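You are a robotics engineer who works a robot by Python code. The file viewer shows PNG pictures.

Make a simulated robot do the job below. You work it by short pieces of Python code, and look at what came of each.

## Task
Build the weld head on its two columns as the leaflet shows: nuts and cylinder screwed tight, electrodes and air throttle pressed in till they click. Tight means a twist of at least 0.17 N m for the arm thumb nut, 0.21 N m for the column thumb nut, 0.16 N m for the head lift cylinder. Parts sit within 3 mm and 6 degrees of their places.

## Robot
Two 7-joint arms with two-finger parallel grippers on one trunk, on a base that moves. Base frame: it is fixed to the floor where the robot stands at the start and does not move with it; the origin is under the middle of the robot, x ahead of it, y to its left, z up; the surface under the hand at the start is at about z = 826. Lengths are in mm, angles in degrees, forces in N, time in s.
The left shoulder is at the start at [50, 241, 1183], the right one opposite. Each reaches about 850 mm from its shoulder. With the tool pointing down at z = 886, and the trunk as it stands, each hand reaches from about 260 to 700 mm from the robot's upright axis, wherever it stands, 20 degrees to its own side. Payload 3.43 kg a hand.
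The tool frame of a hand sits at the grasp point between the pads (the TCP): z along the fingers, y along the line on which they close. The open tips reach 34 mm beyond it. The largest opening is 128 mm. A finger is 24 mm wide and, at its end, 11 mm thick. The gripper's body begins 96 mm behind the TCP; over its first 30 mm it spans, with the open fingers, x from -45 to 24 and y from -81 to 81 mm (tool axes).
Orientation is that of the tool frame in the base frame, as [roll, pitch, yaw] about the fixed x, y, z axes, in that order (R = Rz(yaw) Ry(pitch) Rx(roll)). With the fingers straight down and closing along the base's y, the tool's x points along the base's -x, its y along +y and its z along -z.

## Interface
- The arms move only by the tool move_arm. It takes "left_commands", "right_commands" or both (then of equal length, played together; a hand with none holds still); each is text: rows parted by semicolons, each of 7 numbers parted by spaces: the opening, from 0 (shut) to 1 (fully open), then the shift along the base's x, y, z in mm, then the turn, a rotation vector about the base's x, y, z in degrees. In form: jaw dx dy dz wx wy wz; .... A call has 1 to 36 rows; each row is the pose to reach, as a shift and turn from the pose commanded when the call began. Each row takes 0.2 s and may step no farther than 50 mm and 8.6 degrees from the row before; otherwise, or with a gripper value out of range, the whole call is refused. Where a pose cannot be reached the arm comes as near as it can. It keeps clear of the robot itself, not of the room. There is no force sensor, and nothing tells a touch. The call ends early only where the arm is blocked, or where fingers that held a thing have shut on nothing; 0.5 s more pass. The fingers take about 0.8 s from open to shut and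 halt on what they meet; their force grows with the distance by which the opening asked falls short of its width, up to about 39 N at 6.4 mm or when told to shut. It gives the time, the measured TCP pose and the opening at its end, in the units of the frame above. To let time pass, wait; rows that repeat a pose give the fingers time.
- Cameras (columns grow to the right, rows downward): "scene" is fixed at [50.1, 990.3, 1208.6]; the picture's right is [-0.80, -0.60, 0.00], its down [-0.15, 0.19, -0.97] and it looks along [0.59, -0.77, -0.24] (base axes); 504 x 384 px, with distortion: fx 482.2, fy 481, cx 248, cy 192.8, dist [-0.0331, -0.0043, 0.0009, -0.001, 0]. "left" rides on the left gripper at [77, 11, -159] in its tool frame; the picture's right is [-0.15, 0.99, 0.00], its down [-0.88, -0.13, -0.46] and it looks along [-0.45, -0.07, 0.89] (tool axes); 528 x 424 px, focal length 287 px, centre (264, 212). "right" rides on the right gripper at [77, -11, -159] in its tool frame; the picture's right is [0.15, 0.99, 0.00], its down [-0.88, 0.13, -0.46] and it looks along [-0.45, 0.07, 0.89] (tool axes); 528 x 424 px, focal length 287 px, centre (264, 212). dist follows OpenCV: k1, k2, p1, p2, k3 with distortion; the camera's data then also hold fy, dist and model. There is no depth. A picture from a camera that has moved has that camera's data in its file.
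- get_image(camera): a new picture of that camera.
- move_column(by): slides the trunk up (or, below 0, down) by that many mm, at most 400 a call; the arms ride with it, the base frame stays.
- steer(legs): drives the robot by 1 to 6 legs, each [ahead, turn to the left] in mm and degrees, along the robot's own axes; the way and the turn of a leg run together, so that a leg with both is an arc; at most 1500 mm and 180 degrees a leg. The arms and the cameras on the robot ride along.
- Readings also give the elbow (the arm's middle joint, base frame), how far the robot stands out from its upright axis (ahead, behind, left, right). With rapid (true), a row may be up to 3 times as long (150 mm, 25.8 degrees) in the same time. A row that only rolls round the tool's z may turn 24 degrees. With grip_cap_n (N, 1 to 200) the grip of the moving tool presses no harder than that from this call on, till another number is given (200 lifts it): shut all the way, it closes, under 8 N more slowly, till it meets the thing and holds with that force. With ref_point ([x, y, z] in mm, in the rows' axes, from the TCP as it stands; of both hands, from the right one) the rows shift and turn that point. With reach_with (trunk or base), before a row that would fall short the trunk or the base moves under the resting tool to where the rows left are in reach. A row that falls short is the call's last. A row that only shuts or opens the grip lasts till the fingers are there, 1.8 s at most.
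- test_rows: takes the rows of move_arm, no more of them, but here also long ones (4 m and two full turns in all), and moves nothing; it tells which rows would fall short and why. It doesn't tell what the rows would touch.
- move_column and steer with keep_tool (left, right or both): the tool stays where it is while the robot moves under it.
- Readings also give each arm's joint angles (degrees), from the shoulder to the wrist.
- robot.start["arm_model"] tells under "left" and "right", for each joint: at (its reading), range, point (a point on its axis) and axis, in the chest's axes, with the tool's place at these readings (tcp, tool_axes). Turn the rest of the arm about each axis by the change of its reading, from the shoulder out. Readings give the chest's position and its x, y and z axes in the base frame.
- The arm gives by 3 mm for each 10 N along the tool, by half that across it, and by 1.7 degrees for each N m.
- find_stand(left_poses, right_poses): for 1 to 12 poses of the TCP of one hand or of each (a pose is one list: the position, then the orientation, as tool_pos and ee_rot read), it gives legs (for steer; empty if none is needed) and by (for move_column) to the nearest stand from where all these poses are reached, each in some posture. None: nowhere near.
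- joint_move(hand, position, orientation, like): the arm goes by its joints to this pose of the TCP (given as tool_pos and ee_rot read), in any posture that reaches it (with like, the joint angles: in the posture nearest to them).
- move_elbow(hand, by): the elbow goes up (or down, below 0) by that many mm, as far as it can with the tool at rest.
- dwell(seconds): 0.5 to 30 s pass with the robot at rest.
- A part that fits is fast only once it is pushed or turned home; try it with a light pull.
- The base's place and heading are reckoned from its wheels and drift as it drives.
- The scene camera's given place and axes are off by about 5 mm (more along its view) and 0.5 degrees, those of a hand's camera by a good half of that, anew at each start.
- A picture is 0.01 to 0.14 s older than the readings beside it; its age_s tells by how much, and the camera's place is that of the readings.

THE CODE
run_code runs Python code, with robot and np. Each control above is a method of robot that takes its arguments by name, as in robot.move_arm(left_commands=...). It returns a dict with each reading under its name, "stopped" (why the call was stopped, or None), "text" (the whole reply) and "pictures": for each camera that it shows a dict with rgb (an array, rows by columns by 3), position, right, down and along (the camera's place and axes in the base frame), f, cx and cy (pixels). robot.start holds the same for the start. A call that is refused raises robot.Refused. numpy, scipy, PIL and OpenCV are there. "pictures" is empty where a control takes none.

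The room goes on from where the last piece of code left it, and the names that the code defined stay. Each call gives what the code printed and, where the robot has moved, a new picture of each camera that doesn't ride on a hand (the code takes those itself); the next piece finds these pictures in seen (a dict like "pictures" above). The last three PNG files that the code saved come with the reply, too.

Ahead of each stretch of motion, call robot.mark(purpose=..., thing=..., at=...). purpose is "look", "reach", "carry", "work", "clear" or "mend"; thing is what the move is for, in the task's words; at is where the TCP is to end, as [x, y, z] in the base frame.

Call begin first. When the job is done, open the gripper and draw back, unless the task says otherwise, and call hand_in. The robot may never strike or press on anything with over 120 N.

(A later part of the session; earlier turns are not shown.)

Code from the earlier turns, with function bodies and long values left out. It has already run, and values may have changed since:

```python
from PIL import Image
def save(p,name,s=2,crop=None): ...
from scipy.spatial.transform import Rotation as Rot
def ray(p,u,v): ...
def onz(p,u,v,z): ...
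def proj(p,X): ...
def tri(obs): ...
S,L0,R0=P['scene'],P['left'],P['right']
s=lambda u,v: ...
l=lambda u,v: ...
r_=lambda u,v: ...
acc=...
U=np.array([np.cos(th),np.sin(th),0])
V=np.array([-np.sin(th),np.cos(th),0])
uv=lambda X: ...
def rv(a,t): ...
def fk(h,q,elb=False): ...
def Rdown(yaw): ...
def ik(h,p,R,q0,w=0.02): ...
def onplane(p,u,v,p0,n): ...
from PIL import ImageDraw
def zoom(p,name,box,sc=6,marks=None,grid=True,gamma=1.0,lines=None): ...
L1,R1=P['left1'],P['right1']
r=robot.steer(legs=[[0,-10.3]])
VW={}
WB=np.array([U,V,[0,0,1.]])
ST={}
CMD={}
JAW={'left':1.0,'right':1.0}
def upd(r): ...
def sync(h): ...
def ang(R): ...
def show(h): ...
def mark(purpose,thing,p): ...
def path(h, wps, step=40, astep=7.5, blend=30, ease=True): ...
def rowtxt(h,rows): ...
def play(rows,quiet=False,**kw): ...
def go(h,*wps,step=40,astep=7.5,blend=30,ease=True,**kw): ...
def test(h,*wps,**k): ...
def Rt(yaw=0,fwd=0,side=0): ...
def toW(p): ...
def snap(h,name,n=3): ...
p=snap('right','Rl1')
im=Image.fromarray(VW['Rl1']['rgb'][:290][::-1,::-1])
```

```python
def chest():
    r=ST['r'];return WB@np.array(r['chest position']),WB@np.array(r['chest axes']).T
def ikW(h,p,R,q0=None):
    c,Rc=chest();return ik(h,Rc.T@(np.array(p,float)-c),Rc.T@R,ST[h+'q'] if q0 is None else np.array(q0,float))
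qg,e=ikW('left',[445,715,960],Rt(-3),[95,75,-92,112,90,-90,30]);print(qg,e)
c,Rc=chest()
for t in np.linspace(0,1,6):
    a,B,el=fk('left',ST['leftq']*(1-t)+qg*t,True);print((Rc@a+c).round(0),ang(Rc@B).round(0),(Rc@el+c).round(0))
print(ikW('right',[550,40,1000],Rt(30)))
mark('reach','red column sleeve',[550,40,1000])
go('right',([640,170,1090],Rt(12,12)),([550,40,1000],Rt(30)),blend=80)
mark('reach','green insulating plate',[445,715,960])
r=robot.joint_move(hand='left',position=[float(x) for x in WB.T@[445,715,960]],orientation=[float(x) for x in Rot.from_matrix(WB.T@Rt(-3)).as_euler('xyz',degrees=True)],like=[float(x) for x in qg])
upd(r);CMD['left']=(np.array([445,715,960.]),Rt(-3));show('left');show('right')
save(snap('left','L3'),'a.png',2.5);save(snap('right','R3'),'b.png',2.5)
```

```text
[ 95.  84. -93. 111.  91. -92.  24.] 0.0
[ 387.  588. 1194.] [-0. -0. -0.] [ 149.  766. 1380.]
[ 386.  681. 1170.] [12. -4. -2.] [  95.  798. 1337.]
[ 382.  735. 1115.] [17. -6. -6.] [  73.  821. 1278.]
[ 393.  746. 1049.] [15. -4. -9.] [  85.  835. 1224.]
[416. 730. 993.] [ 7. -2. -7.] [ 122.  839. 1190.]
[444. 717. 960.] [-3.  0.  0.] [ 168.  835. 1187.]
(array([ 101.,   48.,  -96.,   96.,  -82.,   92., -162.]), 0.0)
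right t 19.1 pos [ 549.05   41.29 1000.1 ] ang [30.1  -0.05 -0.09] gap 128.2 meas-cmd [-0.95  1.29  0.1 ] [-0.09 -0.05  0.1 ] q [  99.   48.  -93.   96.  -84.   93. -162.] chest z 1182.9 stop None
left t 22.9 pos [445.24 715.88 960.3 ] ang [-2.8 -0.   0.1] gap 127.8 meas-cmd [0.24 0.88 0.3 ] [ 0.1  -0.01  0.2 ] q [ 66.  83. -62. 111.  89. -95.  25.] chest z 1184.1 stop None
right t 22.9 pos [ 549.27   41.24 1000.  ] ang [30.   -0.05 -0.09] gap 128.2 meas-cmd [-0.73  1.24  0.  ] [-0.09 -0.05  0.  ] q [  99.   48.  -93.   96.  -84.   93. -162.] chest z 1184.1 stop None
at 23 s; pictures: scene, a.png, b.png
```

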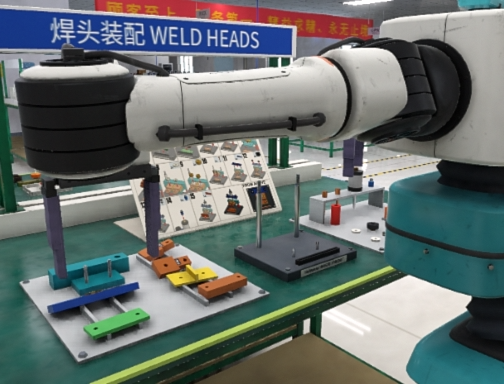

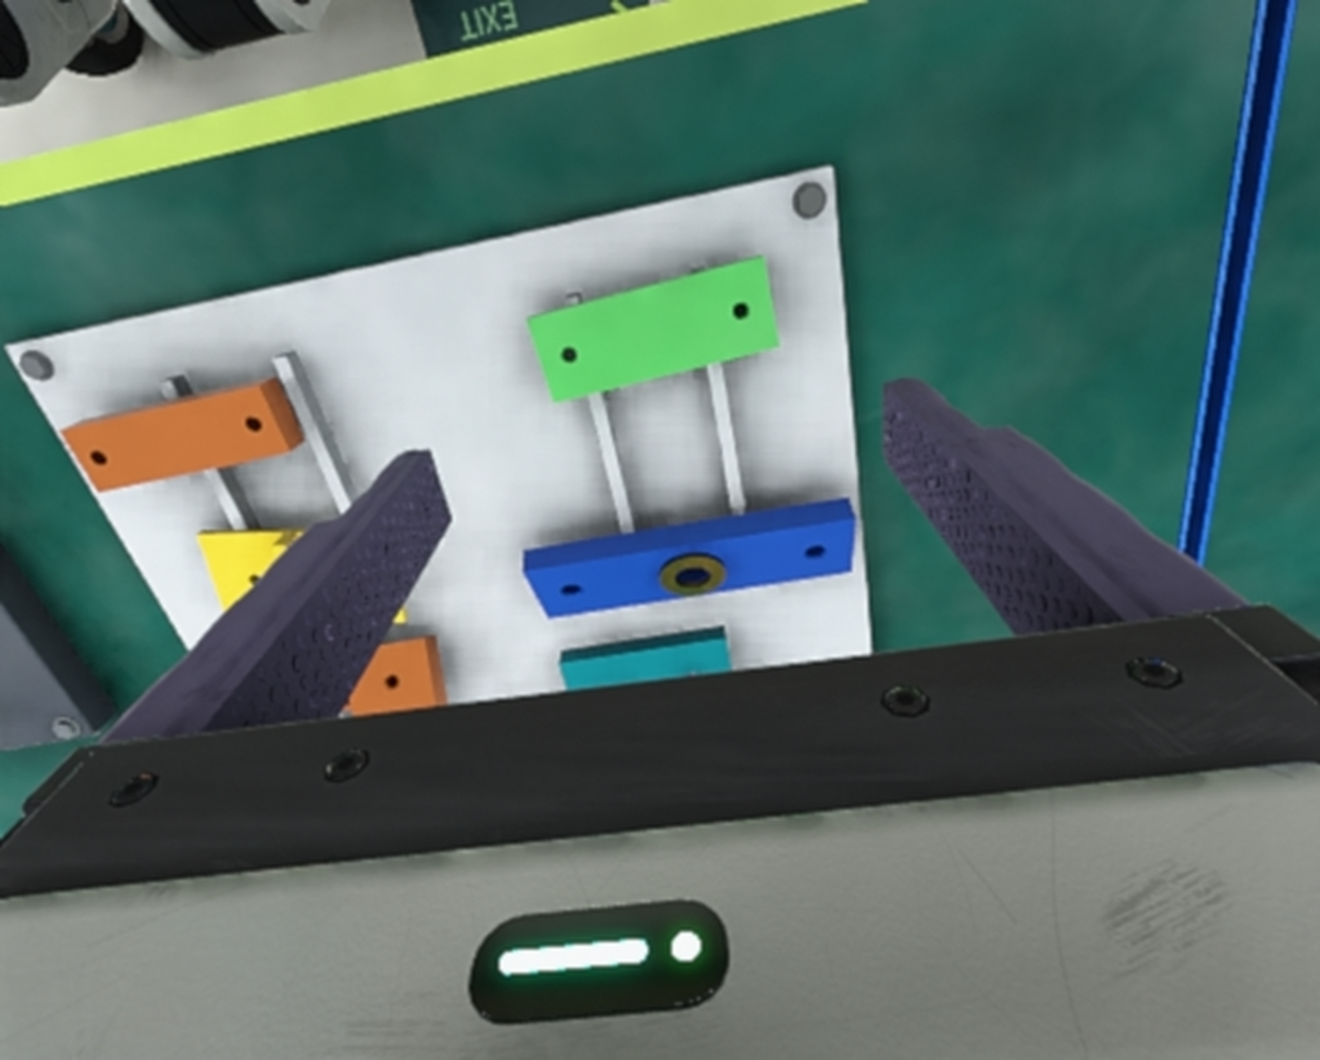

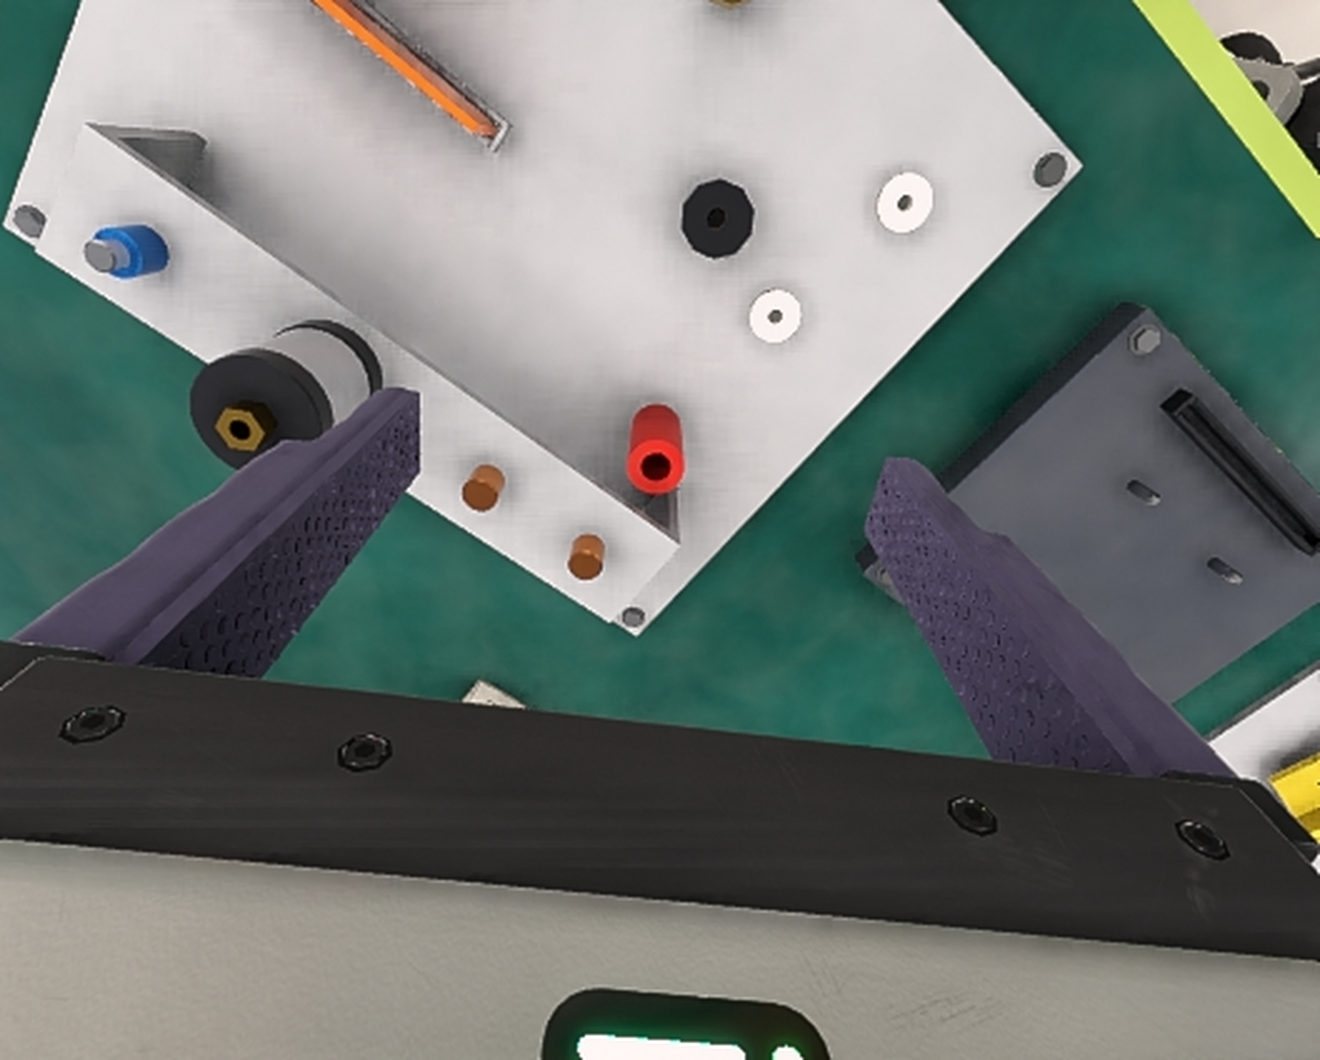

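```python
raw={
'L2':dict(tLFR=(471,308),tLFL=(954,232),tLBL=(942,617),tLBR=(564,664),bar1=(526,374),bar2=(621,358),gr1=(800,327),gr2=(898,308),y1=(587,455),y2=(645,456),a1n=(604,531),a1h=(656,524),a2n=(609,634),a2h=(657,622),b1=(776,468),bC=(849,461),t1=(748,599),t2=(883,583),wA=(30,454),wB=(62,530),tRFL=(56,374)),
'R2':dict(tLFR=(993,117),tLBR=(840,611),tLBL=(1274,664),bar1=(1043,224),bar2=(1162,241),y1=(1035,357),y2=(1099,380),a1n=(1005,460),a1h=(1069,468),b1=(1238,440),t1=(1122,589),t2=(1273,610),wA=(294,119),wB=(284,249),kA=(184,211),rA=(244,396),tRFL=(389,9),tRBL=(398,531),n1=(59,49),cR=(525,443),cL=(782,479),pR=(615,212),pL=(743,231),e2=(130,469)),
'L3':dict(tLFR=(6,346),tLFL=(833,166),bar1=(98,457),bar2=(253,424),gr1=(569,355),gr2=(740,311),b1=(571,589),bC=(692,575),b2=(815,551),a1h=(392,681)),
'R3':dict(wA=(904,202),wB=(775,316),kA=(716,217),rA=(655,466),tRFL=(1083,166),tRBL=(637,636),tRBR=(3,224),e1=(585,564),e2=(480,494),cy=(239,429),th=(100,255),pR=(1154,498),pL=(1237,578)),
'R1':dict(tLFR=(877,149),tLBR=(682,614),bar1=(906,262),bar2=(1015,300),gr1=(1197,368),gr2=(1294,397),y1=(890,392),y2=(947,425),a1n=(850,487),a2n=(777,605),a2h=(829,613),b1=(1067,505),bC=(1139,532),b2=(1206,553),wB=(134,139),kA=(22,76),rA=(61,285),e1=(23,372),cR=(320,375),cL=(584,458),tRBL=(235,461)),
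'L1':dict(tLFR=(403,352),tLFL=(863,364),tLBR=(448,694),bar1=(446,426),bar2=(539,427),gr1=(712,427),gr2=(803,425),y1=(497,507),y2=(551,517),a1n=(503,580),a1h=(554,581),a2n=(495,675),a2h=(543,669),b1=(674,549),bC=(742,553),b2=(809,553),t1=(631,663)),
'R0':dict(wA=(605,316),wB=(550,409),kA=(482,364),kB=(199,137),n1=(430,216),n2=(328,168),rA=(488,533),rB=(177,238),tRFL=(718,258),tRBL=(547,644),e1=(455,609),e2=(373,579),bar1=(1170,553),bar2=(1249,587),tLFR=(1155,462),y1=(1125,638),y2=(1165,665),b1=(1249,731),th=(113,502)),
'L0':dict(wA=(281,512),kA=(213,567),n1=(133,489),n2=(58,480),tRFL=(339,451),tLFR=(741,493),bar1=(775,563),bar2=(859,567),y1=(792,630),y2=(838,642))}
OB={n:{k:((x+.5)/2.5-.5,(y+.5)/2.5-.5) for k,(x,y) in d.items()} for n,d in raw.items()}
sa=dict(gr2=(513,621),gr1=(765,533),bar2=(1180,371),bar1=(1370,310),y2=(1025,315),y1=(1159,288),a1h=(933,241),a1n=(1049,209),a2h=(838,154),a2n=(942,103),t2=(296,271),t1=(643,190),tLFL=(412,822),tLFR=(1557,408),tLBL=(55,346))
sb=dict(wA=(904,502),wB=(787,452),rA=(665,301),rB=(1139,274),tRFL=(945,586),cR=(437,118),cL=(203,158),kA=(887,411),kB=(1241,368),n1=(1099,428),n2=(1181,403),cy=(786,78),th=(878,143),e1=(598,220),e2=(676,203))
OB['S0']={k:(10+x/6-.5,225+y/6-.5) for k,(x,y) in sa.items()};OB['S0'].update({k:(225+x/6-.5,155+y/6-.5) for k,(x,y) in sb.items()})
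lib=r'''
import numpy as np, cv2
from scipy.spatial.transform import Rotation as Rot
from scipy.ndimage import map_coordinates
def rod(w): return cv2.Rodrigues(np.radians(np.asarray(w,float)))[0]
def camof(n):
    p=VW[n];R=np.c_[p['right'],p['down'],p['along']];t=p['position']
    u_,_,v_=np.linalg.svd(R);R=u_@v_
    d=PR.get('v:'+n)
    if d is not None:
        piv=p['tool'][0] if 'tool' in p else t
        D=rod(d[3:]);t=piv+D@(t-piv)+d[:3];R=D@R
    c=PR['c:'+p['cam']];t=t+R@c[:3];R=R@rod(c[3:6])
    if n in('L0','R0','L1','R1'):
        b=PR['b:'+n[1]];D=rod([0,0,b[2]]);o=np.array([500,290,0.]);t=o+D@(t-o)+[b[0],b[1],0];R=D@R
    ds=np.array(p.get('dist',np.zeros(5)),float).copy();ds[0]+=c[7]/100
    return dict(position=t,right=R[:,0],down=R[:,1],along=R[:,2],f=p['f']*(1+c[6]/100),fy=p.get('fy',p['f'])*(1+c[6]/100),cx=p['cx']-.5+c[8],cy=p['cy']-.5+c[9],dist=ds,rgb=p['rgb'])
def camkeys(n):
    k=['c:'+VW[n]['cam']]
    if VW[n]['cam']!='scene':
        if 'v:'+n not in PR: setp('v:'+n,np.zeros(6),[.15]*3+[.04]*3)
        k.append('v:'+n)
    if n in('L0','R0','L1','R1'): k.append('b:'+n[1])
    return k
def setp(k,x,sig):
    PR[k]=np.array(x,float);PRI[k]=(np.array(x,float),np.ones(len(x))*np.array(sig,float))
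def solve(terms,free,iters=4,c=0.5):
    # terms: (fun, keys, sigma); Gauss-Newton with Cauchy weights
    idx={};N=0
    for k in free:
        ii=np.where(PRI[k][1]>0)[0];idx[k]=(ii,np.arange(N,N+len(ii)));N+=len(ii)
    for it in range(iters):
        H=np.zeros((N,N));g=np.zeros(N)
        for fun,keys,sg in terms:
            r0=fun();cols=[];J=[]
            for k in keys:
                if k not in idx: continue
                for i,j in zip(*idx[k]):
                    PR[k][i]+=1e-3;J.append((fun()-r0)/1e-3);PR[k][i]-=1e-3;cols.append(j)
            if not cols: continue
            J=np.array(J).T;w=1/(1+(r0/c)**2)/sg**2
            H[np.ix_(cols,cols)]+=J.T@(J*w[:,None]);g[cols]+=J.T@(w*r0)
        for k,(ii,jj) in idx.items():
            m,s=PRI[k];H[jj,jj]+=1/s[ii]**2;g[jj]+=(PR[k][ii]-m[ii])/s[ii]**2
        d=-np.linalg.solve(H,g)
        for k,(ii,jj) in idx.items(): PR[k][ii]+=d[jj]
    sd=np.sqrt(np.diag(np.linalg.inv(H)))
    for k,(ii,jj) in idx.items():
        SD[k]=np.zeros(len(PR[k]));SD[k][ii]=sd[jj]
'''
PR={};PRI={};SD={}
exec(lib)
for h in('left','right'): setp('c:'+h,np.zeros(10),[2,2,3,.3,.3,.3,.3,.2,.4,.4])
setp('c:scene',np.zeros(10),[15,15,15,1.5,1.5,1.5,.3,.2,.5,.5])
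for b in '01': setp('b:'+b,np.zeros(3),[15,15,2])
names=sorted({k for d in OB.values() for k in d})
terms=[];free=set()
for k in names:
    ob=[(VW[n],*d[k]) for n,d in OB.items() if k in d]
    if len(ob)>1: setp('p:'+k,tri(ob)[0],100)
for n,d in OB.items():
    ks=[k for k in d if 'p:'+k in PR]
    keys=camkeys(n)+['p:'+k for k in ks];free|=set(keys)
    terms.append((lambda n=n,d=d,ks=ks:(proj(camof(n),[PR['p:'+k] for k in ks])-[d[k] for k in ks]).ravel(),keys,0.3))
solve(terms,free,4,c=20);solve(terms,free,4,c=.7)
for t,n in zip(terms,OB): print(n,np.sqrt(np.mean(t[0]()**2)).round(2),np.abs(t[0]()).max().round(2))
for k in sorted(free): print(k,PR[k],SD[k])
```

```text
L2 0.19 0.48
R2 0.2 0.6
L3 0.11 0.27
R3 0.2 0.61
R1 0.14 0.4
L1 0.16 0.49
R0 0.18 0.6
L0 0.29 0.97
S0 0.16 0.47
b:0 [-7.28 -0.53  0.29] [0.44 0.4  0.05]
b:1 [-0.74 -0.61 -0.13] [0.45 0.42 0.05]
c:left [-0.61  1.02 -2.42 -0.31 -0.29 -0.06 -0.06  0.02  0.03 -0.04] [1.45 1.51 2.05 0.1  0.09 0.11 0.2  0.16 0.35 0.37]
c:right [ 0.53 -0.87  2.42 -0.25 -0.06 -0.11 -0.15  0.18 -0.02 -0.08] [1.18 1.32 2.19 0.11 0.09 0.11 0.23 0.12 0.37 0.37]
c:scene [14.48  6.25 -1.7   0.21 -0.31  0.08  0.15 -0.   -0.13  0.04] [2.72 2.86 3.47 0.15 0.13 0.1  0.25 0.2  0.49 0.5 ]
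p:a1h [563.25 557.42 847.81] [1.2  1.08 2.04]
p:a1n [563.49 515.06 848.12] [1.16 1.07 2.07]
p:a2h [657.03 543.47 846.08] [1.21 1.02 2.15]
p:a2n [657.12 502.51 855.46] [1.18 0.99 2.15]
p:b1 [530.63 654.99 845.91] [1.29 1.18 2.06]
p:b2 [532.57 765.03 844.67] [1.46 1.31 2.19]
p:bC [532.53 709.99 847.54] [1.38 1.23 2.13]
p:bar1 [429.72 484.1  850.98] [1.23 1.19 1.98]
p:bar2 [428.73 552.05 850.57] [1.27 1.22 1.99]
p:cL [541.51 345.63 985.98] [1.13 0.98 2.11]
p:cR [541.01 235.71 985.83] [1.13 1.01 2.16]
p:cy [622.91 -60.24 952.98] [1.3  1.14 2.4 ]
p:e1 [621.58  60.65 904.58] [1.01 0.98 2.14]
p:e2 [621.27  10.49 904.66] [1.06 1.02 2.19]
p:gr1 [428.5  680.07 842.11] [1.39 1.31 2.06]
p:gr2 [425.08 747.86 841.94] [1.46 1.37 2.1 ]
p:kA [491.44  23.94 843.06] [1.18 1.16 2.12]
p:kB [ 435.39 -145.32  843.49] [1.5  1.52 2.39]
p:n1 [424.49 -25.18 843.88] [1.34 1.33 2.18]
p:n2 [423.2  -80.92 843.76] [1.43 1.42 2.28]
p:pL [455.8  324.79 856.71] [1.16 1.19 2.09]
p:pR [456.04 256.23 856.99] [1.16 1.16 2.08]
p:rA [579.32  62.72 878.11] [1.04 1.02 2.12]
p:rB [ 479.17 -131.37  878.72] [1.46 1.46 2.41]
p:t1 [638.31 621.86 857.55] [1.26 1.09 2.11]
p:t2 [639.65 731.9  857.24] [1.38 1.23 2.14]
p:tLBL [700.38 790.46 828.26] [1.49 1.29 2.22]
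p:tLBR [701.95 450.01 828.73] [1.24 0.94 2.31]
p:tLFL [383.42 789.95 824.91] [1.53 1.46 2.14]
p:tLFR [383.25 450.59 825.7 ] [1.26 1.25 1.98]
p:tRBL [681.75 130.22 828.45] [0.98 0.92 2.23]
p:tRFL [382.74 130.34 825.57] [1.28 1.25 2.02]
p:th [ 621.65 -129.71  913.18] [1.35 1.33 2.52]
p:wA [438.58  81.5  831.73] [1.22 1.19 2.06]
p:wB [505.24  70.8  832.51] [1.13 1.11 2.09]
p:y1 [500.36 513.3  840.85] [1.19 1.13 2.03]
p:y2 [507.95 556.48 841.2 ] [1.22 1.15 2.04]
v:L0 [ 0.04 -0.03  0.01 -0.02 -0.03 -0.02] [0.15 0.15 0.15 0.03 0.03 0.03]
v:L1 [ 0.06  0.07  0.04  0.04 -0.06  0.02] [0.15 0.15 0.15 0.03 0.03 0.04]
v:L2 [-0.13 -0.02 -0.07 -0.    0.07  0.01] [0.14 0.14 0.14 0.03 0.03 0.03]
v:L3 [ 0.03 -0.    0.03 -0.   -0.01 -0.01] [0.15 0.15 0.15 0.04 0.04 0.04]
v:R0 [-0.04  0.03  0.09  0.04  0.01  0.03] [0.15 0.15 0.14 0.03 0.04 0.04]
v:R1 [-0.06 -0.07 -0.01 -0.07  0.05  0.02] [0.15 0.15 0.14 0.03 0.03 0.04]
v:R2 [ 0.1   0.02 -0.03  0.01 -0.04  0.01] [0.14 0.14 0.13 0.03 0.04 0.03]
v:R3 [ 0.01 -0.   -0.05  0.   -0.   -0.05] [0.15 0.15 0.15 0.04 0.04 0.04]
at 23 s; pictures: none, as the robot has not moved
```

```python
def tile(ims,name,cols=2):
    w=max(i.width for i in ims);h=max(i.height for i in ims);rows=(len(ims)+cols-1)//cols
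    o=Image.new('RGB',(w*cols,h*rows))
    for i,m in enumerate(ims): o.paste(m,((i%cols)*w,(i//cols)*h))
    o.save(name)
ims=[]
for n,sg in [('L3',-1),('L0',1),('R0',-1),('R1',1)]:
    nn=n[0]+'3';c=dict(camof(nn),rgb=VW[n]['rgb']);p,R=VW[nn]['tool'];g=64
    f=lambda pts:proj(c,np.array(pts,float)@R.T+p)
    ctr=f([[0,sg*g,15]])
    ims.append(zoom(c,None,(ctr[0]-45,ctr[1]-45,ctr[0]+45,ctr[1]+35),8,gamma=.7,lines=[f([[-12,sg*g,-30],[-12,sg*g,34],[12,sg*g,34],[12,sg*g,-30]]),f([[12,sg*g,34],[12,sg*(g+11),34]])]))
tile(ims,'a.png')
```

```text
at 23 s; pictures: a.png
```

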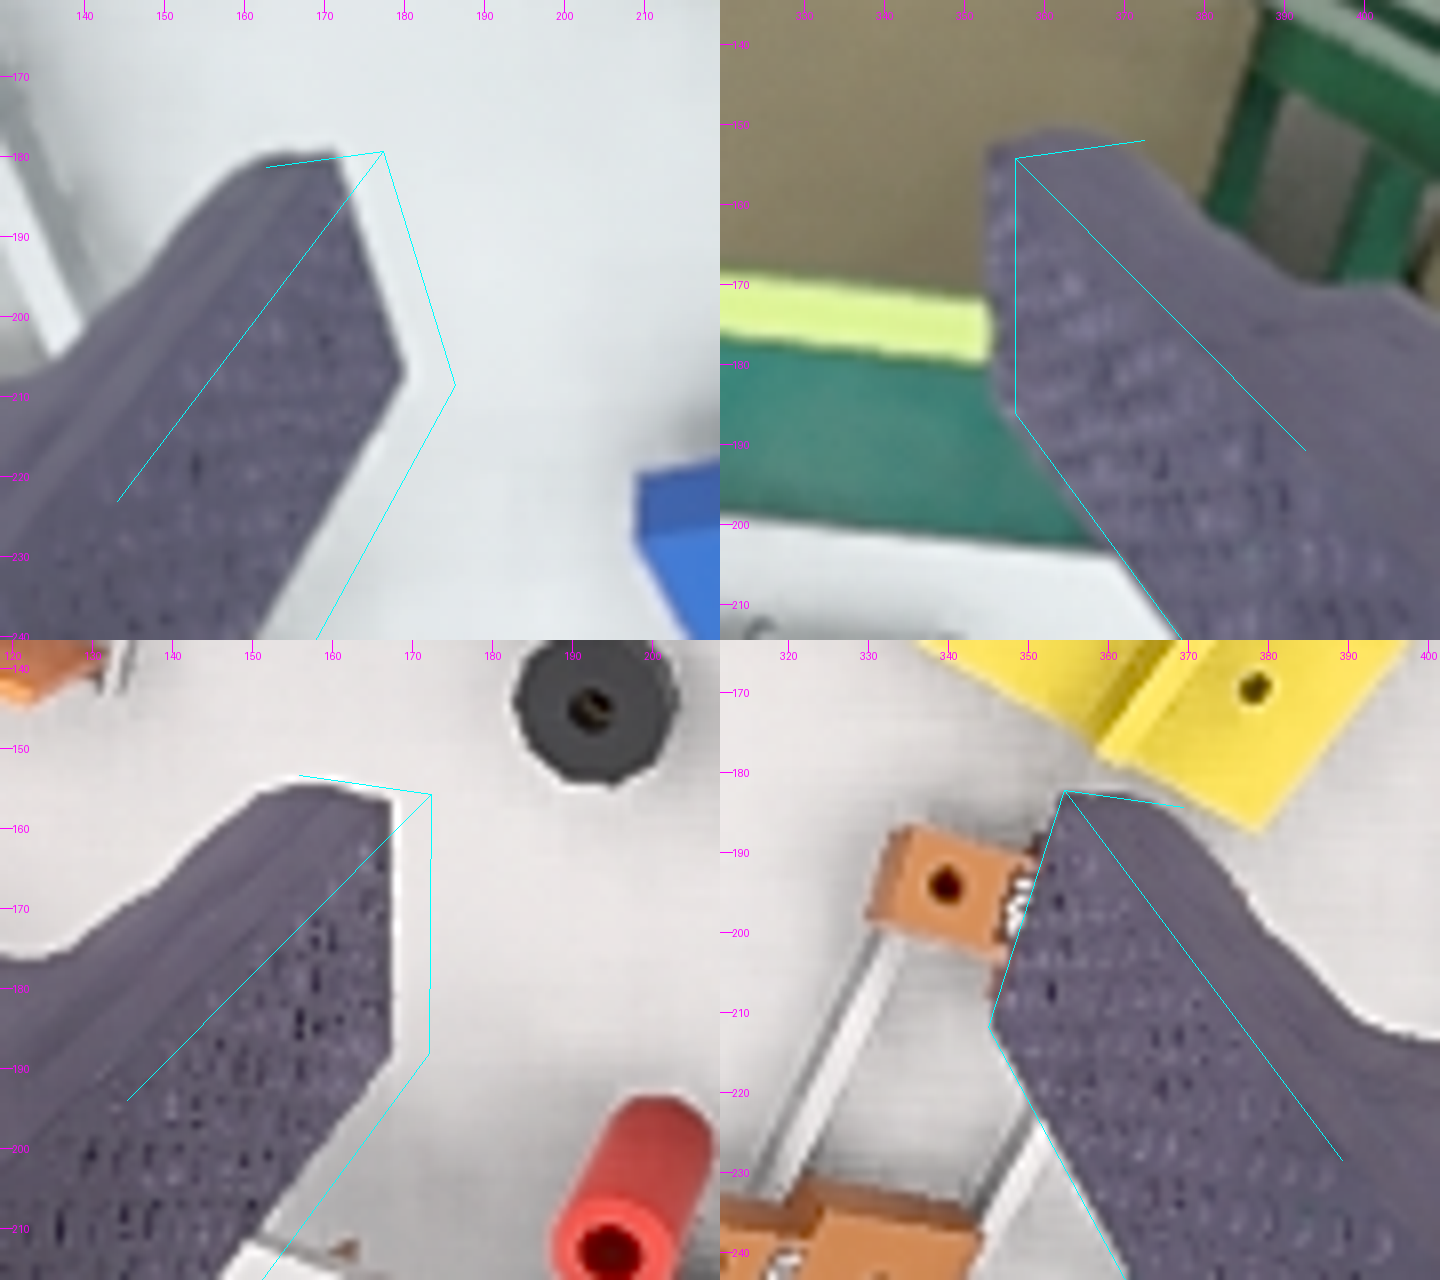

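```python
lib2=r'''
FL=np.diag([-1.,1,-1])
def Rp(x): return rod([0,0,x[5]])@rod([0,x[4],0])@rod([x[3],0,0])
def toolof(n,h):
    p,R=VW[n]['tools'][h]
    if VW[n]['cam']==h:
        camkeys(n);d=PR['v:'+n];p=p+d[:3];R=rod(d[3:])@R
    return p,R@FL
def objpose(n,o):
    k,att=VW[n]['state'][o];x=PR[k];p,R=x[:3],Rp(x)
    if att:
        a,B=toolof(n,att);p,R=a+B@p,B@R
    return p,R
def prims(o): return SH[KIND[o]](PR['d:'+KIND[o]])
def box(x0,x1,y0,y1,z0,z1,use=True): return ('prism',np.array([[x0,y0],[x1,y0],[x1,y1],[x0,y1]],float),z0,z1,use)
def ngon(x,y,r,n,z0,z1,ph=0,use=True):
    a=np.radians(ph)+np.arange(n)*2*np.pi/n;return ('prism',np.c_[x+r*np.cos(a),y+r*np.sin(a)],z0,z1,use)
def cyl(x,y,r,z0,z1,use=True): return ('cyl',np.array([x,y,r],float),z0,z1,use)
def hole(x,y,r,z): return ('hole',np.array([x,y,r],float),z,z,True)
def samples(ps,c):
    X=[];T=[];Vs=[];E=[];e=[0]
    def line(a,b,vis,N):
        t=((np.arange(N)+1)/(N+1))[:,None];a=np.array(a);b=np.array(b)
        X.append(a+t*(b-a));T.append(np.tile(b-a,(N,1)));Vs.append(np.full(N,bool(vis)));E.append(np.full(N,e[0]));e[0]+=1
    def circ(x,y,r,z,full,N=20):
        a=np.arange(N)*2*np.pi/N;n=np.c_[np.cos(a),np.sin(a),0*a];P_=np.array([x,y,z])+r*n
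        X.append(P_);T.append(np.c_[-n[:,1],n[:,0],0*a]);Vs.append(np.full(N,True) if full else ((c-P_)*n).sum(1)>0);E.append(np.full(N,e[0]));e[0]+=1
    for k,g,z0,z1,use in ps:
        if not use: continue
        u_='tbs' if use is True else use
        if k=='prism':
            m=len(g);N=10 if m==4 else 3
            d=np.roll(g,-1,0)-g;ff=(np.c_[d[:,1],-d[:,0]]*(c[:2]-g)).sum(1)>0
            for i in range(m):
                a,b=g[i],g[(i+1)%m]
                if 't' in u_: line([*a,z1],[*b,z1],c[2]>z1 or ff[i],N)
                if 'b' in u_: line([*a,z0],[*b,z0],c[2]<z0 or ff[i],N)
                if 's' in u_: line([*a,z0],[*a,z1],(ff[i] or ff[i-1]) if m==4 else ff[i]!=ff[i-1],3)
        elif k=='cyl':
            if 't' in u_: circ(*g,z1,c[2]>z1)
            if 'b' in u_: circ(*g,z0,c[2]<z0)
            if 's' in u_:
                d=c[:2]-g[:2];D=np.linalg.norm(d);a0=np.arctan2(d[1],d[0]);da=np.arccos(min(.999,g[2]/D))
                for a in(a0+da,a0-da):
                    q=g[:2]+g[2]*np.array([np.cos(a),np.sin(a)]);line([*q,z0],[*q,z1],D>g[2]*1.2,8)
        else:
            circ(*g,z1,True,16)
            if c[2]<z1: Vs[-1][:]=False
    T=np.vstack(T);return np.vstack(X),T/np.maximum(1e-9,np.linalg.norm(T,axis=1))[:,None],np.concatenate(Vs),np.concatenate(E)
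def hit(ps,X,c,eps=.12):
    out=np.zeros(len(X),bool);D=c-X
    for k,g,z0,z1,use in ps:
        if k=='hole': continue
        if k=='cyl': g=ngon(g[0],g[1],g[2],16,0,0)[1]
        d=np.roll(g,-1,0)-g;nn=np.c_[d[:,1],-d[:,0]];nn/=np.linalg.norm(nn,axis=1)[:,None]
        N=np.vstack([np.c_[nn,np.zeros(len(g))],[0,0,1],[0,0,-1]]);b=np.r_[(nn*g).sum(1),z1,-z0]-eps
        num=b-X@N.T;den=D@N.T;den[np.abs(den)<1e-9]=1e-9;t=num/den
        out|=np.maximum(np.where(den<0,t,-9).max(1),0)<np.minimum(np.where(den>0,t,9).min(1),1)
    return out
def handprims(g):
    g=g/2;o=[box(-27,48,-120,120,94,130)]
    for a,b,z0,z1 in[(-1.5,12.5,-35.5,0),(-1.5,24,-6,96)]:
        o+=[box(-14,14,g+a,g+b,z0,z1),box(-14,14,-g-b,-g-a,z0,z1)]
    return o
def visible(n,o):
    c=camof(n);p,R=objpose(n,o);X,T,vis,E=samples(prims(o),R.T@(c['position']-p));X=X@R.T+p;T=T@R.T
    for o2 in VW[n]['state']:
        if o2 in KIND:
            a,B=objpose(n,o2);vis&=~hit(prims(o2),(X-a)@B,B.T@(c['position']-a))
    for h in VW[n]['tools']:
        a,B=toolof(n,h);vis&=~hit(handprims(VW[n]['gaps'][h]),(X-a)@B,B.T@(c['position']-a))
    q=proj(c,X);H_,W_=c['rgb'].shape[:2]
    vis&=((X-c['position'])@c['along']>30)&(q[:,0]>4)&(q[:,1]>4)&(q[:,0]<W_-5)&(q[:,1]<H_-5)
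    t=proj(c,X+.2*T)-q;t/=np.maximum(1e-9,np.linalg.norm(t,axis=1))[:,None]
    return q,t,vis,E
MEAS={}
def measure(n,o,rng=2.5,thr=5,sep=2.2):
    q,t,vis,E=visible(n,o);nr=np.c_[-t[:,1],t[:,0]];im=VW[n]['rgb'].astype(float)
    ids=[];pt=[]
    for i in np.where(vis)[0]:
        d=q[vis]-q[i];dn=np.abs(d@nr[i]);dt=np.abs(d@t[i]);par=np.abs(t[vis]@t[i])>.93
        if sep and np.any((E[vis]!=E[i])&par&(dn<sep)&(dn>.35)&(dt<6)): continue
        s_=np.arange(-rng-1,rng+1.01,.25)
        G=q[i]+s_[:,None,None]*nr[i]+np.array([-.8,0,.8])[None,:,None]*t[i]
        x0,y0=np.maximum(0,np.floor(G.min((0,1))).astype(int)-3);x1,y1=np.ceil(G.max((0,1))).astype(int)+4
        pr=np.stack([map_coordinates(im[y0:y1,x0:x1,k],[G[...,1]-y0,G[...,0]-x0],order=3,mode='nearest').mean(1) for k in range(3)],1)
        g=np.linalg.norm(pr[6:]-pr[:-6],axis=1)/1.5;ss=s_[3:-3]
        pk=[j for j in range(1,len(g)-1) if g[j]>=g[j-1] and g[j]>g[j+1] and g[j]>thr]
        if not pk: continue
        j=max(pk,key=lambda j:g[j]*np.exp(-.5*(ss[j]/(.7*rng))**2))
        off=ss[j]+.25*.5*(g[j-1]-g[j+1])/(g[j-1]-2*g[j]+g[j+1]);ids.append(i);pt.append(q[i]+off*nr[i])
    if len(ids)<3: MEAS.pop((n,o),None);return
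    MEAS[n,o]=(np.array(ids),np.array(pt),nr[ids])
def eterm(n,o):
    ids,pt,nr=MEAS[n,o]
    def f():
        c=camof(n);p,R=objpose(n,o);X=samples(prims(o),R.T@(c['position']-p))[0][ids]
        return ((proj(c,X@R.T+p)-pt)*nr).sum(1)
    return (f,camkeys(n)+[VW[n]['state'][o][0],'d:'+KIND[o]],.5)
def fit(objs,views,rngs=(4,2.5,1.5),dims=False,cams=False,extra=[],sep=2.2,verbose=True):
    if isinstance(objs,str): objs=[objs]
    if isinstance(views,str): views=[views]
    for rg in rngs:
        ts=[];lab=[]
        for n in views:
            for o in objs:
                if o in VW[n]['state']:
                    measure(n,o,rg,sep=sep)
                    if (n,o) in MEAS: ts.append(eterm(n,o));lab.append((n,o))
        fr={k for t in ts+extra for k in t[1] if k[0]=='o' or (dims and k[0]=='d') or (cams and k[0] in 'cvbfp')}
        solve(ts+extra,fr,2,c=rg/4)
    if verbose:
        print(' '.join('%s/%s:%d,%.2f'%(*l_,len(t[0]()),np.median(np.abs(t[0]()))*1.48) for l_,t in zip(lab,ts)))
        for k in sorted(fr):
            if k[0] not in 'vp': print(' ',k,PR[k],'sd',SD[k])
def overlay(n,objs,size=760,pad=10,gamma=1,bx=None,draw=True):
    if isinstance(objs,str): objs=[objs]
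    Q=[visible(n,o) for o in objs];a=np.vstack([q[0][q[2]] if q[2].any() else q[0] for q in Q])
    b=np.round(np.r_[a.min(0)-pad,a.max(0)+pad]) if bx is None else np.array(bx)
    sc=size/max(b[2]-b[0],b[3]-b[1]);im=zoom(VW[n],None,b,sc,gamma=gamma);d=ImageDraw.Draw(im)
    d.text((40,30),n,fill=(255,0,0))
    if draw:
      for q,t,vis,E in Q:
        for i in np.where(vis)[0]:
            x=(q[i]-b[:2]+.5)*sc;d.line([tuple(x-4*t[i]),tuple(x+4*t[i])],fill=(255,0,255),width=1)
    return im
'''
exec(lib2)
SH={};KIND={};CUR={};cnt=[0]
def shape(k,d,sg,fn): SH[k]=fn;setp('d:'+k,d,sg)
FLAT=[10,10,5,.15,.15,10]
def newpose(o,x,sg=FLAT,att=None,kind=None,past=False):
    cnt[0]+=1;k='o:%s%d'%(o+'_',cnt[0]);setp(k,x,sg);CUR[o]=(k,att);KIND[o]=kind or KIND.get(o,o)
    if past:
        for n in VW: VW[n]['state'][o]=CUR[o]
    return k
# nominal camera in tool
CT={}
for h,n in(('left','L3'),('right','R3')):
    p=VW[n];a,B=p['tool'];CT[h]=(B.T@(p['position']-a),B.T@np.c_[p['right'],p['down'],p['along']]);print(CT[h])
for n,p in VW.items():
    p['state']={};p['tools']={};p['gaps']={'left':128,'right':128}
    if p['cam']!='scene':
        t,Rc_=CT[p['cam']];c=camof(n) if n[1] in '01' else p
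        B=np.c_[c['right'],c['down'],c['along']]@Rc_.T
        p['tools'][p['cam']]=p.get('tool',(c['position']-B@t,B))
_snap=snap
def snap(h,name,n=3):
    p=_snap(h,name,n);p['state']=dict(CUR);p['tools']={k:ST[k] for k in('left','right')};p['gaps']={k:ST[k+'g'] for k in('left','right')};PR.pop('v:'+name,None);return p
plate=lambda d:[box(-d[0]/2,d[0]/2,-d[1]/2,d[1]/2,-d[2],0),hole(0,-d[3],d[4],0),hole(0,d[3],d[4],0)]
shape('green',[32,92,6,34,3.2],2,plate);shape('bar',[28,88,14,34,3.2],2,plate)
shape('yellow',[44,84,4,22,3.2,6,14,0],2,lambda d:[box(-d[0]/2+d[7],d[0]/2+d[7],-d[1]/2,d[1]/2,-d[2],0),hole(0,-d[3],d[4],0),hole(0,d[3],d[4],0),box(-d[0]/2+d[7],d[0]/2+d[7],-d[5]/2,d[5]/2,0,d[6])])
shape('trayL',[318,340,3],3,lambda d:[box(-d[0]/2,d[0]/2,-d[1]/2,d[1]/2,-d[2],0,'t')])
shape('trayR',[298,330,3],[3,8,0],SH['trayL'])
shape('washer',[11,3.2,3],1,lambda d:[cyl(0,0,d[0],-d[2],0,'t'),hole(0,0,d[1],0)])
shape('red',[10,5.5,48],2,lambda d:[cyl(0,0,d[0],-d[2],0),hole(0,0,d[1],0)])
def two(a,b):
    a,b=PR['p:'+a],PR['p:'+b];d=b-a;return [*(a+b)/2,0,0,np.degrees(np.arctan2(-d[0],d[1]))]
# fingertip corners
setp('f:',[12,34,0],[.5,.5,.3])
FO={'L3':[(171.2,179.5),(180.3,207.2),(352.7,152.8),(353.5,184.5)],'R3':[(167.4,156.7),(167.4,188.3),(354.3,182.5),(345.2,212)]}
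def fterm(n):
    def f():
        a,B=toolof(n,VW[n]['cam']);w,z,e=PR['f:'];g=VW[n]['gap']/2+e
        return (proj(camof(n),np.array([[-w,-g,-z],[w,-g,-z],[-w,g,-z],[w,g,-z]])@B.T+a)-FO[n]).ravel()
    return (f,camkeys(n)+['f:'],.3)
FT=[fterm(n) for n in FO]
solve(terms+FT,free|{'f:'},3,c=5);solve(terms+FT,free|{'f:'},3,c=.7)
for k in['c:left','c:right','f:']: print(k,PR[k],SD[k])
print([t[0]() for t in FT])
RND=[10,10,5,0,0,0]
newpose('green',two('gr1','gr2'),past=True);newpose('bar',two('bar1','bar2'),past=True);newpose('yellow',two('y1','y2'),past=True)
newpose('trayL',[*(PR['p:tLFR']+PR['p:tLBL'])[:2]/2,829,0,0,0],[10,10,5,.02,.02,2],past=True)
newpose('trayR',[*(PR['p:tRFL'][:2]+[149,-165]),829,0,0,0],[10,10,5,.02,.02,2],past=True)
for o,k in[('wA','washer'),('wB','washer'),('rA','red'),('rB','red')]: newpose(o,[*PR['p:'+o],0,0,0],RND,kind=k,past=True)
import time;t0=time.time()
fit(['green','bar','yellow','trayL','trayR','wA','wB','rA','rB'],['L0','L1','L2','L3','R0','R1','R2','R3','S0'],dims=True);print(time.time()-t0)
tile([overlay('L3','green'),overlay('R1','green'),overlay('R2',['bar','yellow']),overlay('S0',['green','bar','yellow'])],'a.png')
```

```text
(array([  76.34,   10.64, -158.38]), array([[-0.15, -0.88, -0.45],
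       [ 0.99, -0.13, -0.07],
       [ 0.  , -0.45,  0.89]]))
(array([  77.09,  -11.07, -159.08]), array([[ 0.15, -0.88, -0.45],
       [ 0.99,  0.13,  0.07],
       [ 0.  , -0.46,  0.89]]))
c:left [ 3.14  1.92  0.79 -0.22 -0.36  0.17 -0.01  0.06  0.19 -0.01] [0.28 0.35 1.   0.09 0.08 0.05 0.15 0.15 0.33 0.37]
c:right [ 2.01 -1.22  6.47 -0.18 -0.08  0.15 -0.16  0.13 -0.27 -0.2 ] [0.34 0.38 1.02 0.09 0.07 0.05 0.2  0.12 0.34 0.36]
f: [11.57 33.83  0.22] [0.1  0.49 0.27]
[array([ 0.01, -0.21,  0.06,  0.78,  0.28,  0.1 , -0.16, -0.23]), array([-0.05, -0.24,  0.16, -0.07, -0.08,  0.3 , -0.13, -0.01])]
L0/bar:81,0.22 L0/yellow:64,0.30 L0/trayL:9,0.39 L0/trayR:10,0.28 L0/wA:13,0.39 L0/rB:15,0.85 L1/green:75,0.29 L1/bar:79,0.29 L1/yellow:105,0.18 L1/trayL:24,0.15 L1/trayR:9,0.47 L2/green:61,0.26 L2/bar:54,0.30 L2/yellow:108,0.23 L2/trayL:24,0.24 L2/trayR:9,0.29 L2/wA:36,0.26 L2/wB:36,0.21 L2/rA:39,0.53 L3/green:68,0.18 L3/bar:84,0.25 L3/yellow:8,0.13 L3/trayL:21,0.14 R0/bar:69,0.14 R0/yellow:22,0.26 R0/trayL:6,0.23 R0/trayR:34,0.17 R0/wA:36,0.14 R0/wB:36,0.23 R0/rA:58,0.23 R0/rB:57,0.11 R1/green:89,0.18 R1/bar:88,0.16 R1/yellow:92,0.11 R1/trayL:29,0.27 R1/trayR:13,0.64 R1/wA:7,0.30 R1/wB:36,0.14 R1/rA:56,0.15 R2/bar:88,0.14 R2/yellow:130,0.19 R2/trayL:16,0.37 R2/trayR:10,0.57 R2/wA:36,0.26 R2/wB:36,0.11 R2/rA:53,0.16 R3/trayR:22,0.41 R3/wA:36,0.15 R3/wB:36,0.16 R3/rA:54,0.17 S0/green:101,0.15 S0/bar:82,0.28 S0/yellow:106,0.19 S0/trayL:37,0.46 S0/trayR:35,0.26 S0/wA:10,0.43 S0/wB:10,0.49 S0/rA:27,0.31 S0/rB:25,0.35
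  d:bar [27.88 85.74 14.08 34.01  2.72] sd [0.12 0.14 0.21 0.08 0.05]
  d:green [33.94 91.78  5.73 34.06  2.67] sd [0.17 0.15 0.25 0.09 0.06]
  d:red [11.72  6.04 49.09] sd [0.05 0.08 0.29]
  d:trayL [320.41 340.21   3.  ] sd [0.41 0.21 3.  ]
  d:trayR [302.24 340.15   3.  ] sd [0.33 0.28 0.  ]
  d:washer [11.11  2.76  3.  ] sd [0.05 0.06 1.  ]
  d:yellow [48.02 83.49  4.18 22.02  2.7   6.29 11.58  0.03] sd [0.17 0.21 0.69 0.11 0.08 0.16 0.19 0.14]
  o:bar_2 [430.99 520.96 847.22  -0.13  -0.07   0.65] sd [0.05 0.05 0.08 0.09 0.14 0.09]
  o:green_1 [429.2  717.05 838.8   -0.    -0.03   2.71] sd [0.07 0.06 0.11 0.11 0.14 0.11]
  o:rA_8 [579.3   65.12 874.29   0.     0.     0.  ] sd [0.08 0.07 0.16 0.   0.   0.  ]
  o:rB_9 [ 479.1  -129.27  873.74    0.      0.      0.  ] sd [0.27 0.42 0.75 0.   0.   0.  ]
  o:trayL_4 [545.29 622.29 822.9   -0.01  -0.01  -0.28] sd [0.21 0.11 0.18 0.02 0.02 0.05]
  o:trayR_5 [533.21 -37.43 822.86   0.    -0.01  -0.22] sd [0.17 0.15 0.21 0.02 0.02 0.06]
  o:wA_6 [438.54  84.41 828.9    0.     0.     0.  ] sd [0.08 0.08 0.18 0.   0.   0.  ]
  o:wB_7 [505.24  73.41 829.29   0.     0.     0.  ] sd [0.08 0.09 0.18 0.   0.   0.  ]
  o:yellow_3 [506.12 537.57 837.63   0.04  -0.02 -10.48] sd [0.11 0.06 0.13 0.12 0.14 0.14]
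4.391294717788696
at 23 s; pictures: a.png
```

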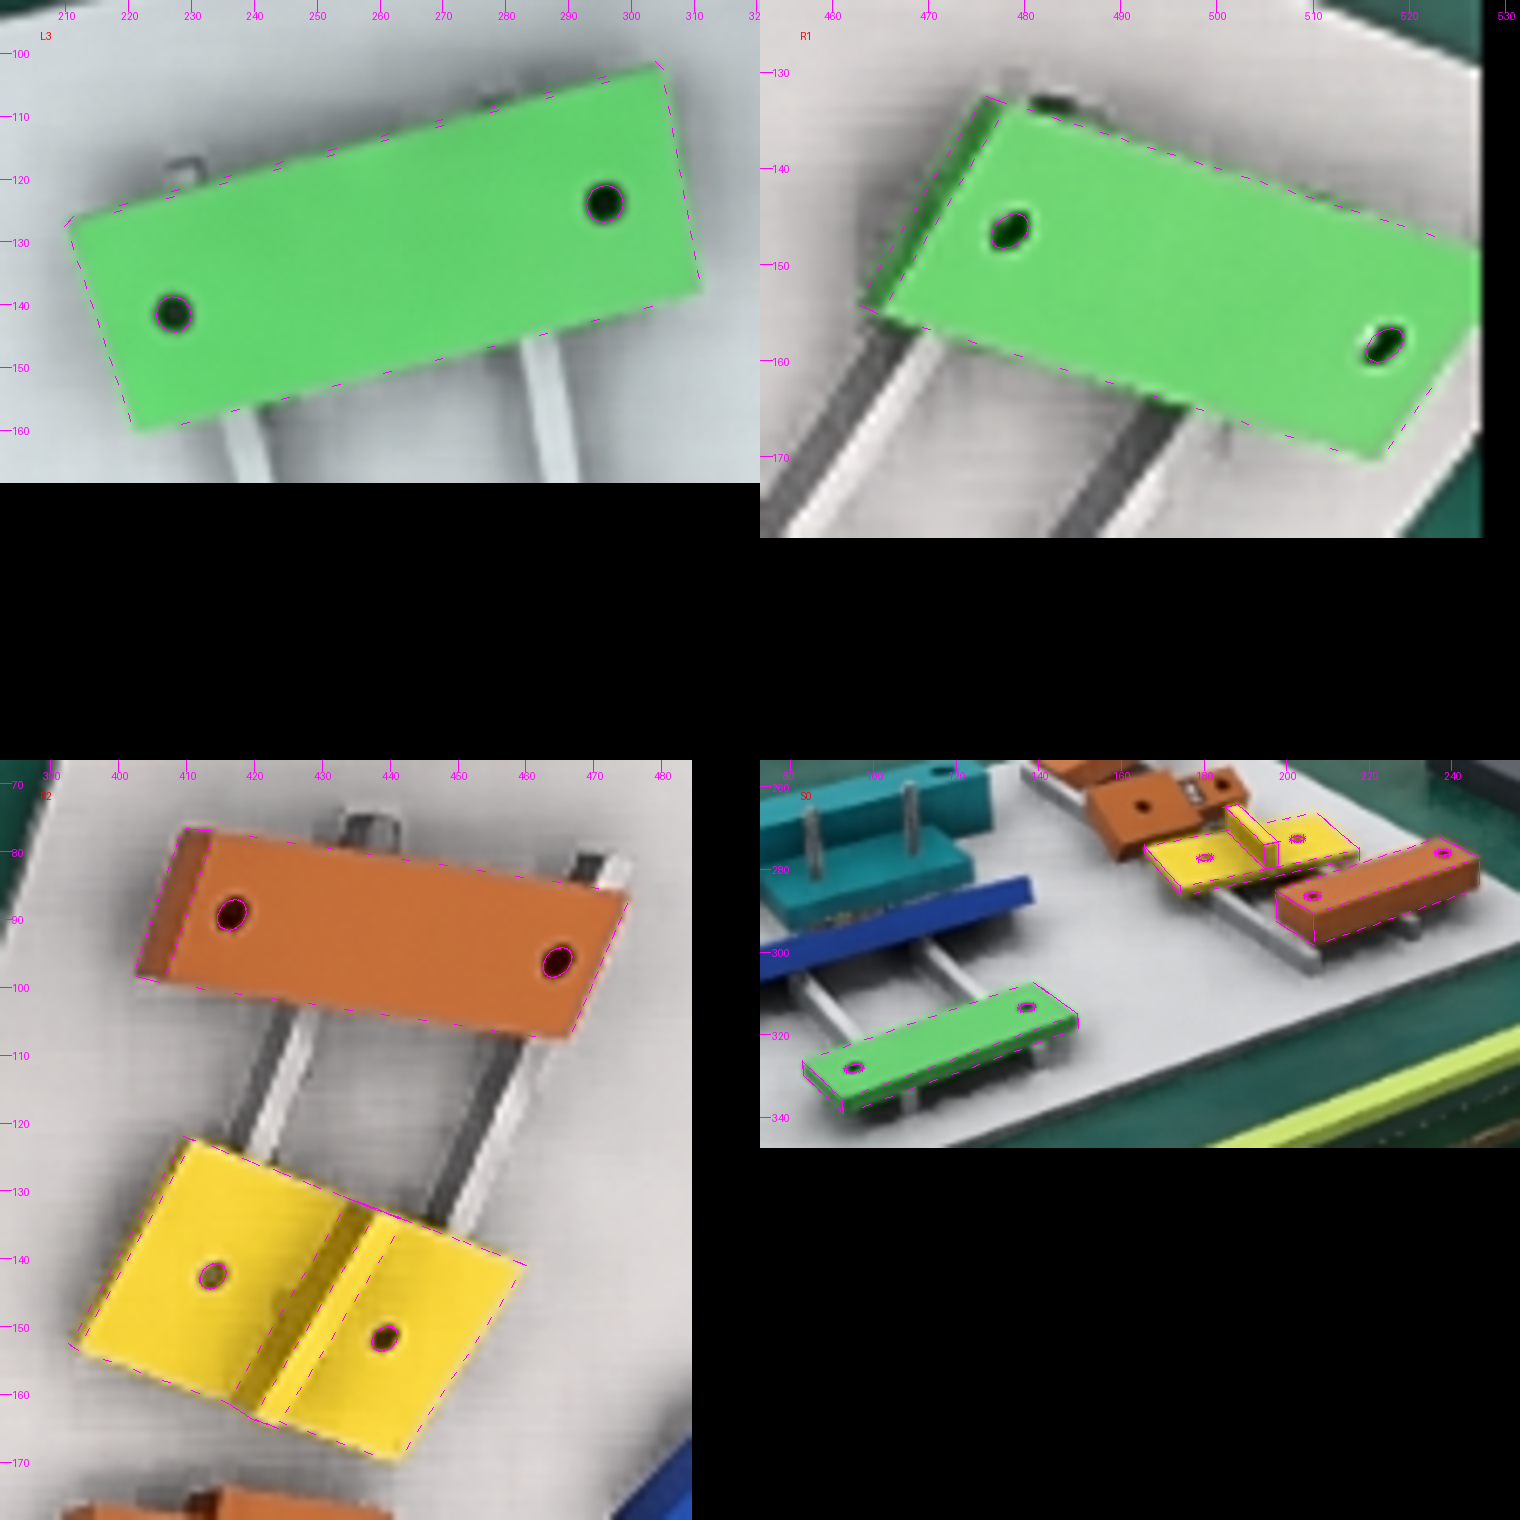

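```python
for n in['L2','L3','R2','Rl1','R3']:
    p=VW[n];a,B=p['tool'];print(n,B.T@(p['position']-a),np.degrees(Rot.from_matrix(B.T@np.c_[p['right'],p['down'],p['along']]@CT[p['cam']][1].T).as_rotvec()))
for h in('left','right'):
    p=toW(robot.get_image(camera=h)['pictures'][h]);q=VW[h[0].upper()+'3'];print(p['position'],q['position'],(p['along']-q['along'])*57)
def tealsh(d):
    # origin: top of beam
    return [box(-d[0]/2,d[0]/2,-d[1]/2,d[1]/2,-d[2],0),hole(0,-d[3],d[4],0),hole(0,d[3],d[4],0),box(-d[5],-d[0]/2,-d[6]/2,d[6]/2,-d[2],-d[7]),cyl(-d[8],-22,d[9],-d[7],d[10],'ts'),cyl(-d[8],22,d[9],-d[7],d[10],'ts')]
shape('teal',[30,146,30,55,5.5,64,84,18,40,2.5,10],[3,3,3,1,1,4,3,3,3,1,4],tealsh)
newpose('teal',two('t1','t2'),[10,10,5,10,10,10],past=True)
shape('blue',[40,150,10,55,4.3,14,7.5,2],[3,3,2,1,1,2,2,2],lambda d:plate(d)+[cyl(0,0,d[5],0,d[7],'t'),hole(0,0,d[6],d[7])])
x=two('b1','b2');x[4]=27;newpose('blue',x,[10,10,5,10,10,10],past=True)
# arm: origin at stud hole on top face, nose toward -x
shape('arm',[20,21,36,14,52,22,42,2.75,3.2,0],[3,3,3,3,3,3,1,1,1,2],lambda d:[box(-d[1],d[0],-d[2]/2,d[2]/2,-d[3],0),box(-d[4],-d[1],-d[5]/2,d[5]/2,-d[3],d[9]),hole(0,0,d[7],0),hole(-d[6],0,d[8],d[9])])
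newpose('arm1',[*PR['p:a1h'],-20,0,90],[10,10,5,20,20,10],kind='arm',past=True)
newpose('arm2',[*PR['p:a2h'],0,13,90],[10,10,5,20,20,10],kind='arm',past=True)
# base: origin on the top face midway between the columns
def basesh(d):
    o=[box(-d[0],d[1],-d[2]/2,d[2]/2,-d[3],0)]
    for sg in(-1,1): o+=[cyl(0,55*sg,d[4],0,d[5],'s'),cyl(0,55*sg,d[6],d[5],d[7],'ts'),cyl(-d[8],34*sg,d[9],0,d[10],'ts')]
    return o+[box(-d[11],-d[12],-d[13],d[13],0,d[14])]
shape('base',[145,25,190,18,5,125,4,143,85,2.5,15,132,120,57,8],[5,5,5,3,.5,5,.5,4,2,.5,3,3,3,3,3],basesh)
x=two('cR','cL');x[2]=839;newpose('base',x,[10,10,5,.02,.02,3],past=True)
ALL=['L0','L1','L2','L3','R0','R1','R2','R3','S0']
fit(['teal','blue','arm1','arm2','base'],ALL,(5,4,3,2,1.5),dims=True)
tile([overlay('L2',['teal','blue']),overlay('R1',['blue']),overlay('R2',['teal']),overlay('S0',['teal','blue'])],'a.png')
tile([overlay(n,['arm1','arm2']) for n in['L1','R1','R2','S0']],'b.png')
tile([overlay(n,['base'],gamma=.7) for n in['L1','R3','R2','S0']],'c.png')
```

```text
L2 [  77.27   11.8  -158.8 ] [-0.19 -0.18  0.07]
L3 [  76.34   10.64 -158.38] [ 0. -0.  0.]
R2 [  77.5   -10.13 -159.22] [-0.03  0.05  0.06]
Rl1 [  76.61  -12.86 -158.97] [-0.07  0.01  0.13]
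R3 [  77.09  -11.07 -159.08] [-0.  0.  0.]
[ 369.5   729.97 1118.7 ] [ 369.5   729.97 1118.7 ] [0. 0. 0.]
[ 487.91   -6.65 1159.1 ] [ 487.91   -6.65 1159.1 ] [0. 0. 0.]
L0/base:131,0.55 L1/teal:136,0.28 L1/blue:123,0.21 L1/arm1:125,0.28 L1/arm2:83,0.20 L1/base:163,0.47 L2/teal:196,0.29 L2/blue:63,0.27 L2/arm1:138,0.21 L2/arm2:115,0.15 L2/base:97,0.29 L3/teal:16,0.09 L3/blue:115,0.19 L3/arm1:18,0.26 L3/base:7,0.51 R0/blue:31,0.13 R0/base:131,0.58 R1/teal:3,0.07 R1/blue:124,0.18 R1/arm1:48,0.15 R1/arm2:159,0.21 R1/base:209,0.49 R2/teal:193,0.19 R2/blue:61,0.15 R2/arm1:100,0.30 R2/base:207,0.48 R3/base:79,0.58 S0/teal:186,0.24 S0/blue:41,0.25 S0/arm1:131,0.21 S0/arm2:113,0.39 S0/base:262,0.64
  d:arm [19.79 22.57 35.61 13.54 51.83 19.62 42.17  2.97  3.22 -0.06] sd [0.18 0.18 0.21 0.24 0.17 0.18 0.2  0.1  0.1  0.28]
  d:base [144.19  30.04 199.42  17.35   5.56 125.02   3.93 145.24  85.47   0.8
  14.98 131.76 117.48  58.14   9.67] sd [0.18 0.21 0.18 0.32 0.09 5.   0.05 0.22 0.15 0.08 0.22 0.16 0.15 0.09
 0.21]
  d:blue [ 39.55 143.38  11.63  54.99   4.05  14.61   7.43   2.92] sd [0.27 0.18 0.15 0.13 0.09 0.15 0.16 0.17]
  d:teal [ 30.05 143.31  29.4   54.99   5.39  63.47  82.99  18.45  43.84   3.23
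  12.81] sd [0.29 0.22 0.26 0.17 0.13 0.21 0.2  0.24 0.2  0.08 0.33]
  o:arm1_12 [564.91 559.49 844.33 -28.08  -0.02  89.99] sd [0.13 0.15 0.14 0.65 0.34 0.24]
  o:arm2_13 [658.92 545.38 842.39  -1.26  13.77  89.57] sd [0.17 0.15 0.2  0.58 0.4  0.31]
  o:base_14 [542.72 292.83 837.13   0.01  -0.    -0.16] sd [0.09 0.06 0.14 0.02 0.02 0.03]
  o:blue_11 [534.39 712.51 842.29  -0.07  24.07  -1.15] sd [0.09 0.07 0.13 0.12 0.35 0.13]
  o:teal_10 [641.43 678.85 853.99  -0.11  -0.45  -1.  ] sd [0.14 0.07 0.14 0.11 0.25 0.1 ]
at 23 s; pictures: a.png, b.png, c.png
```

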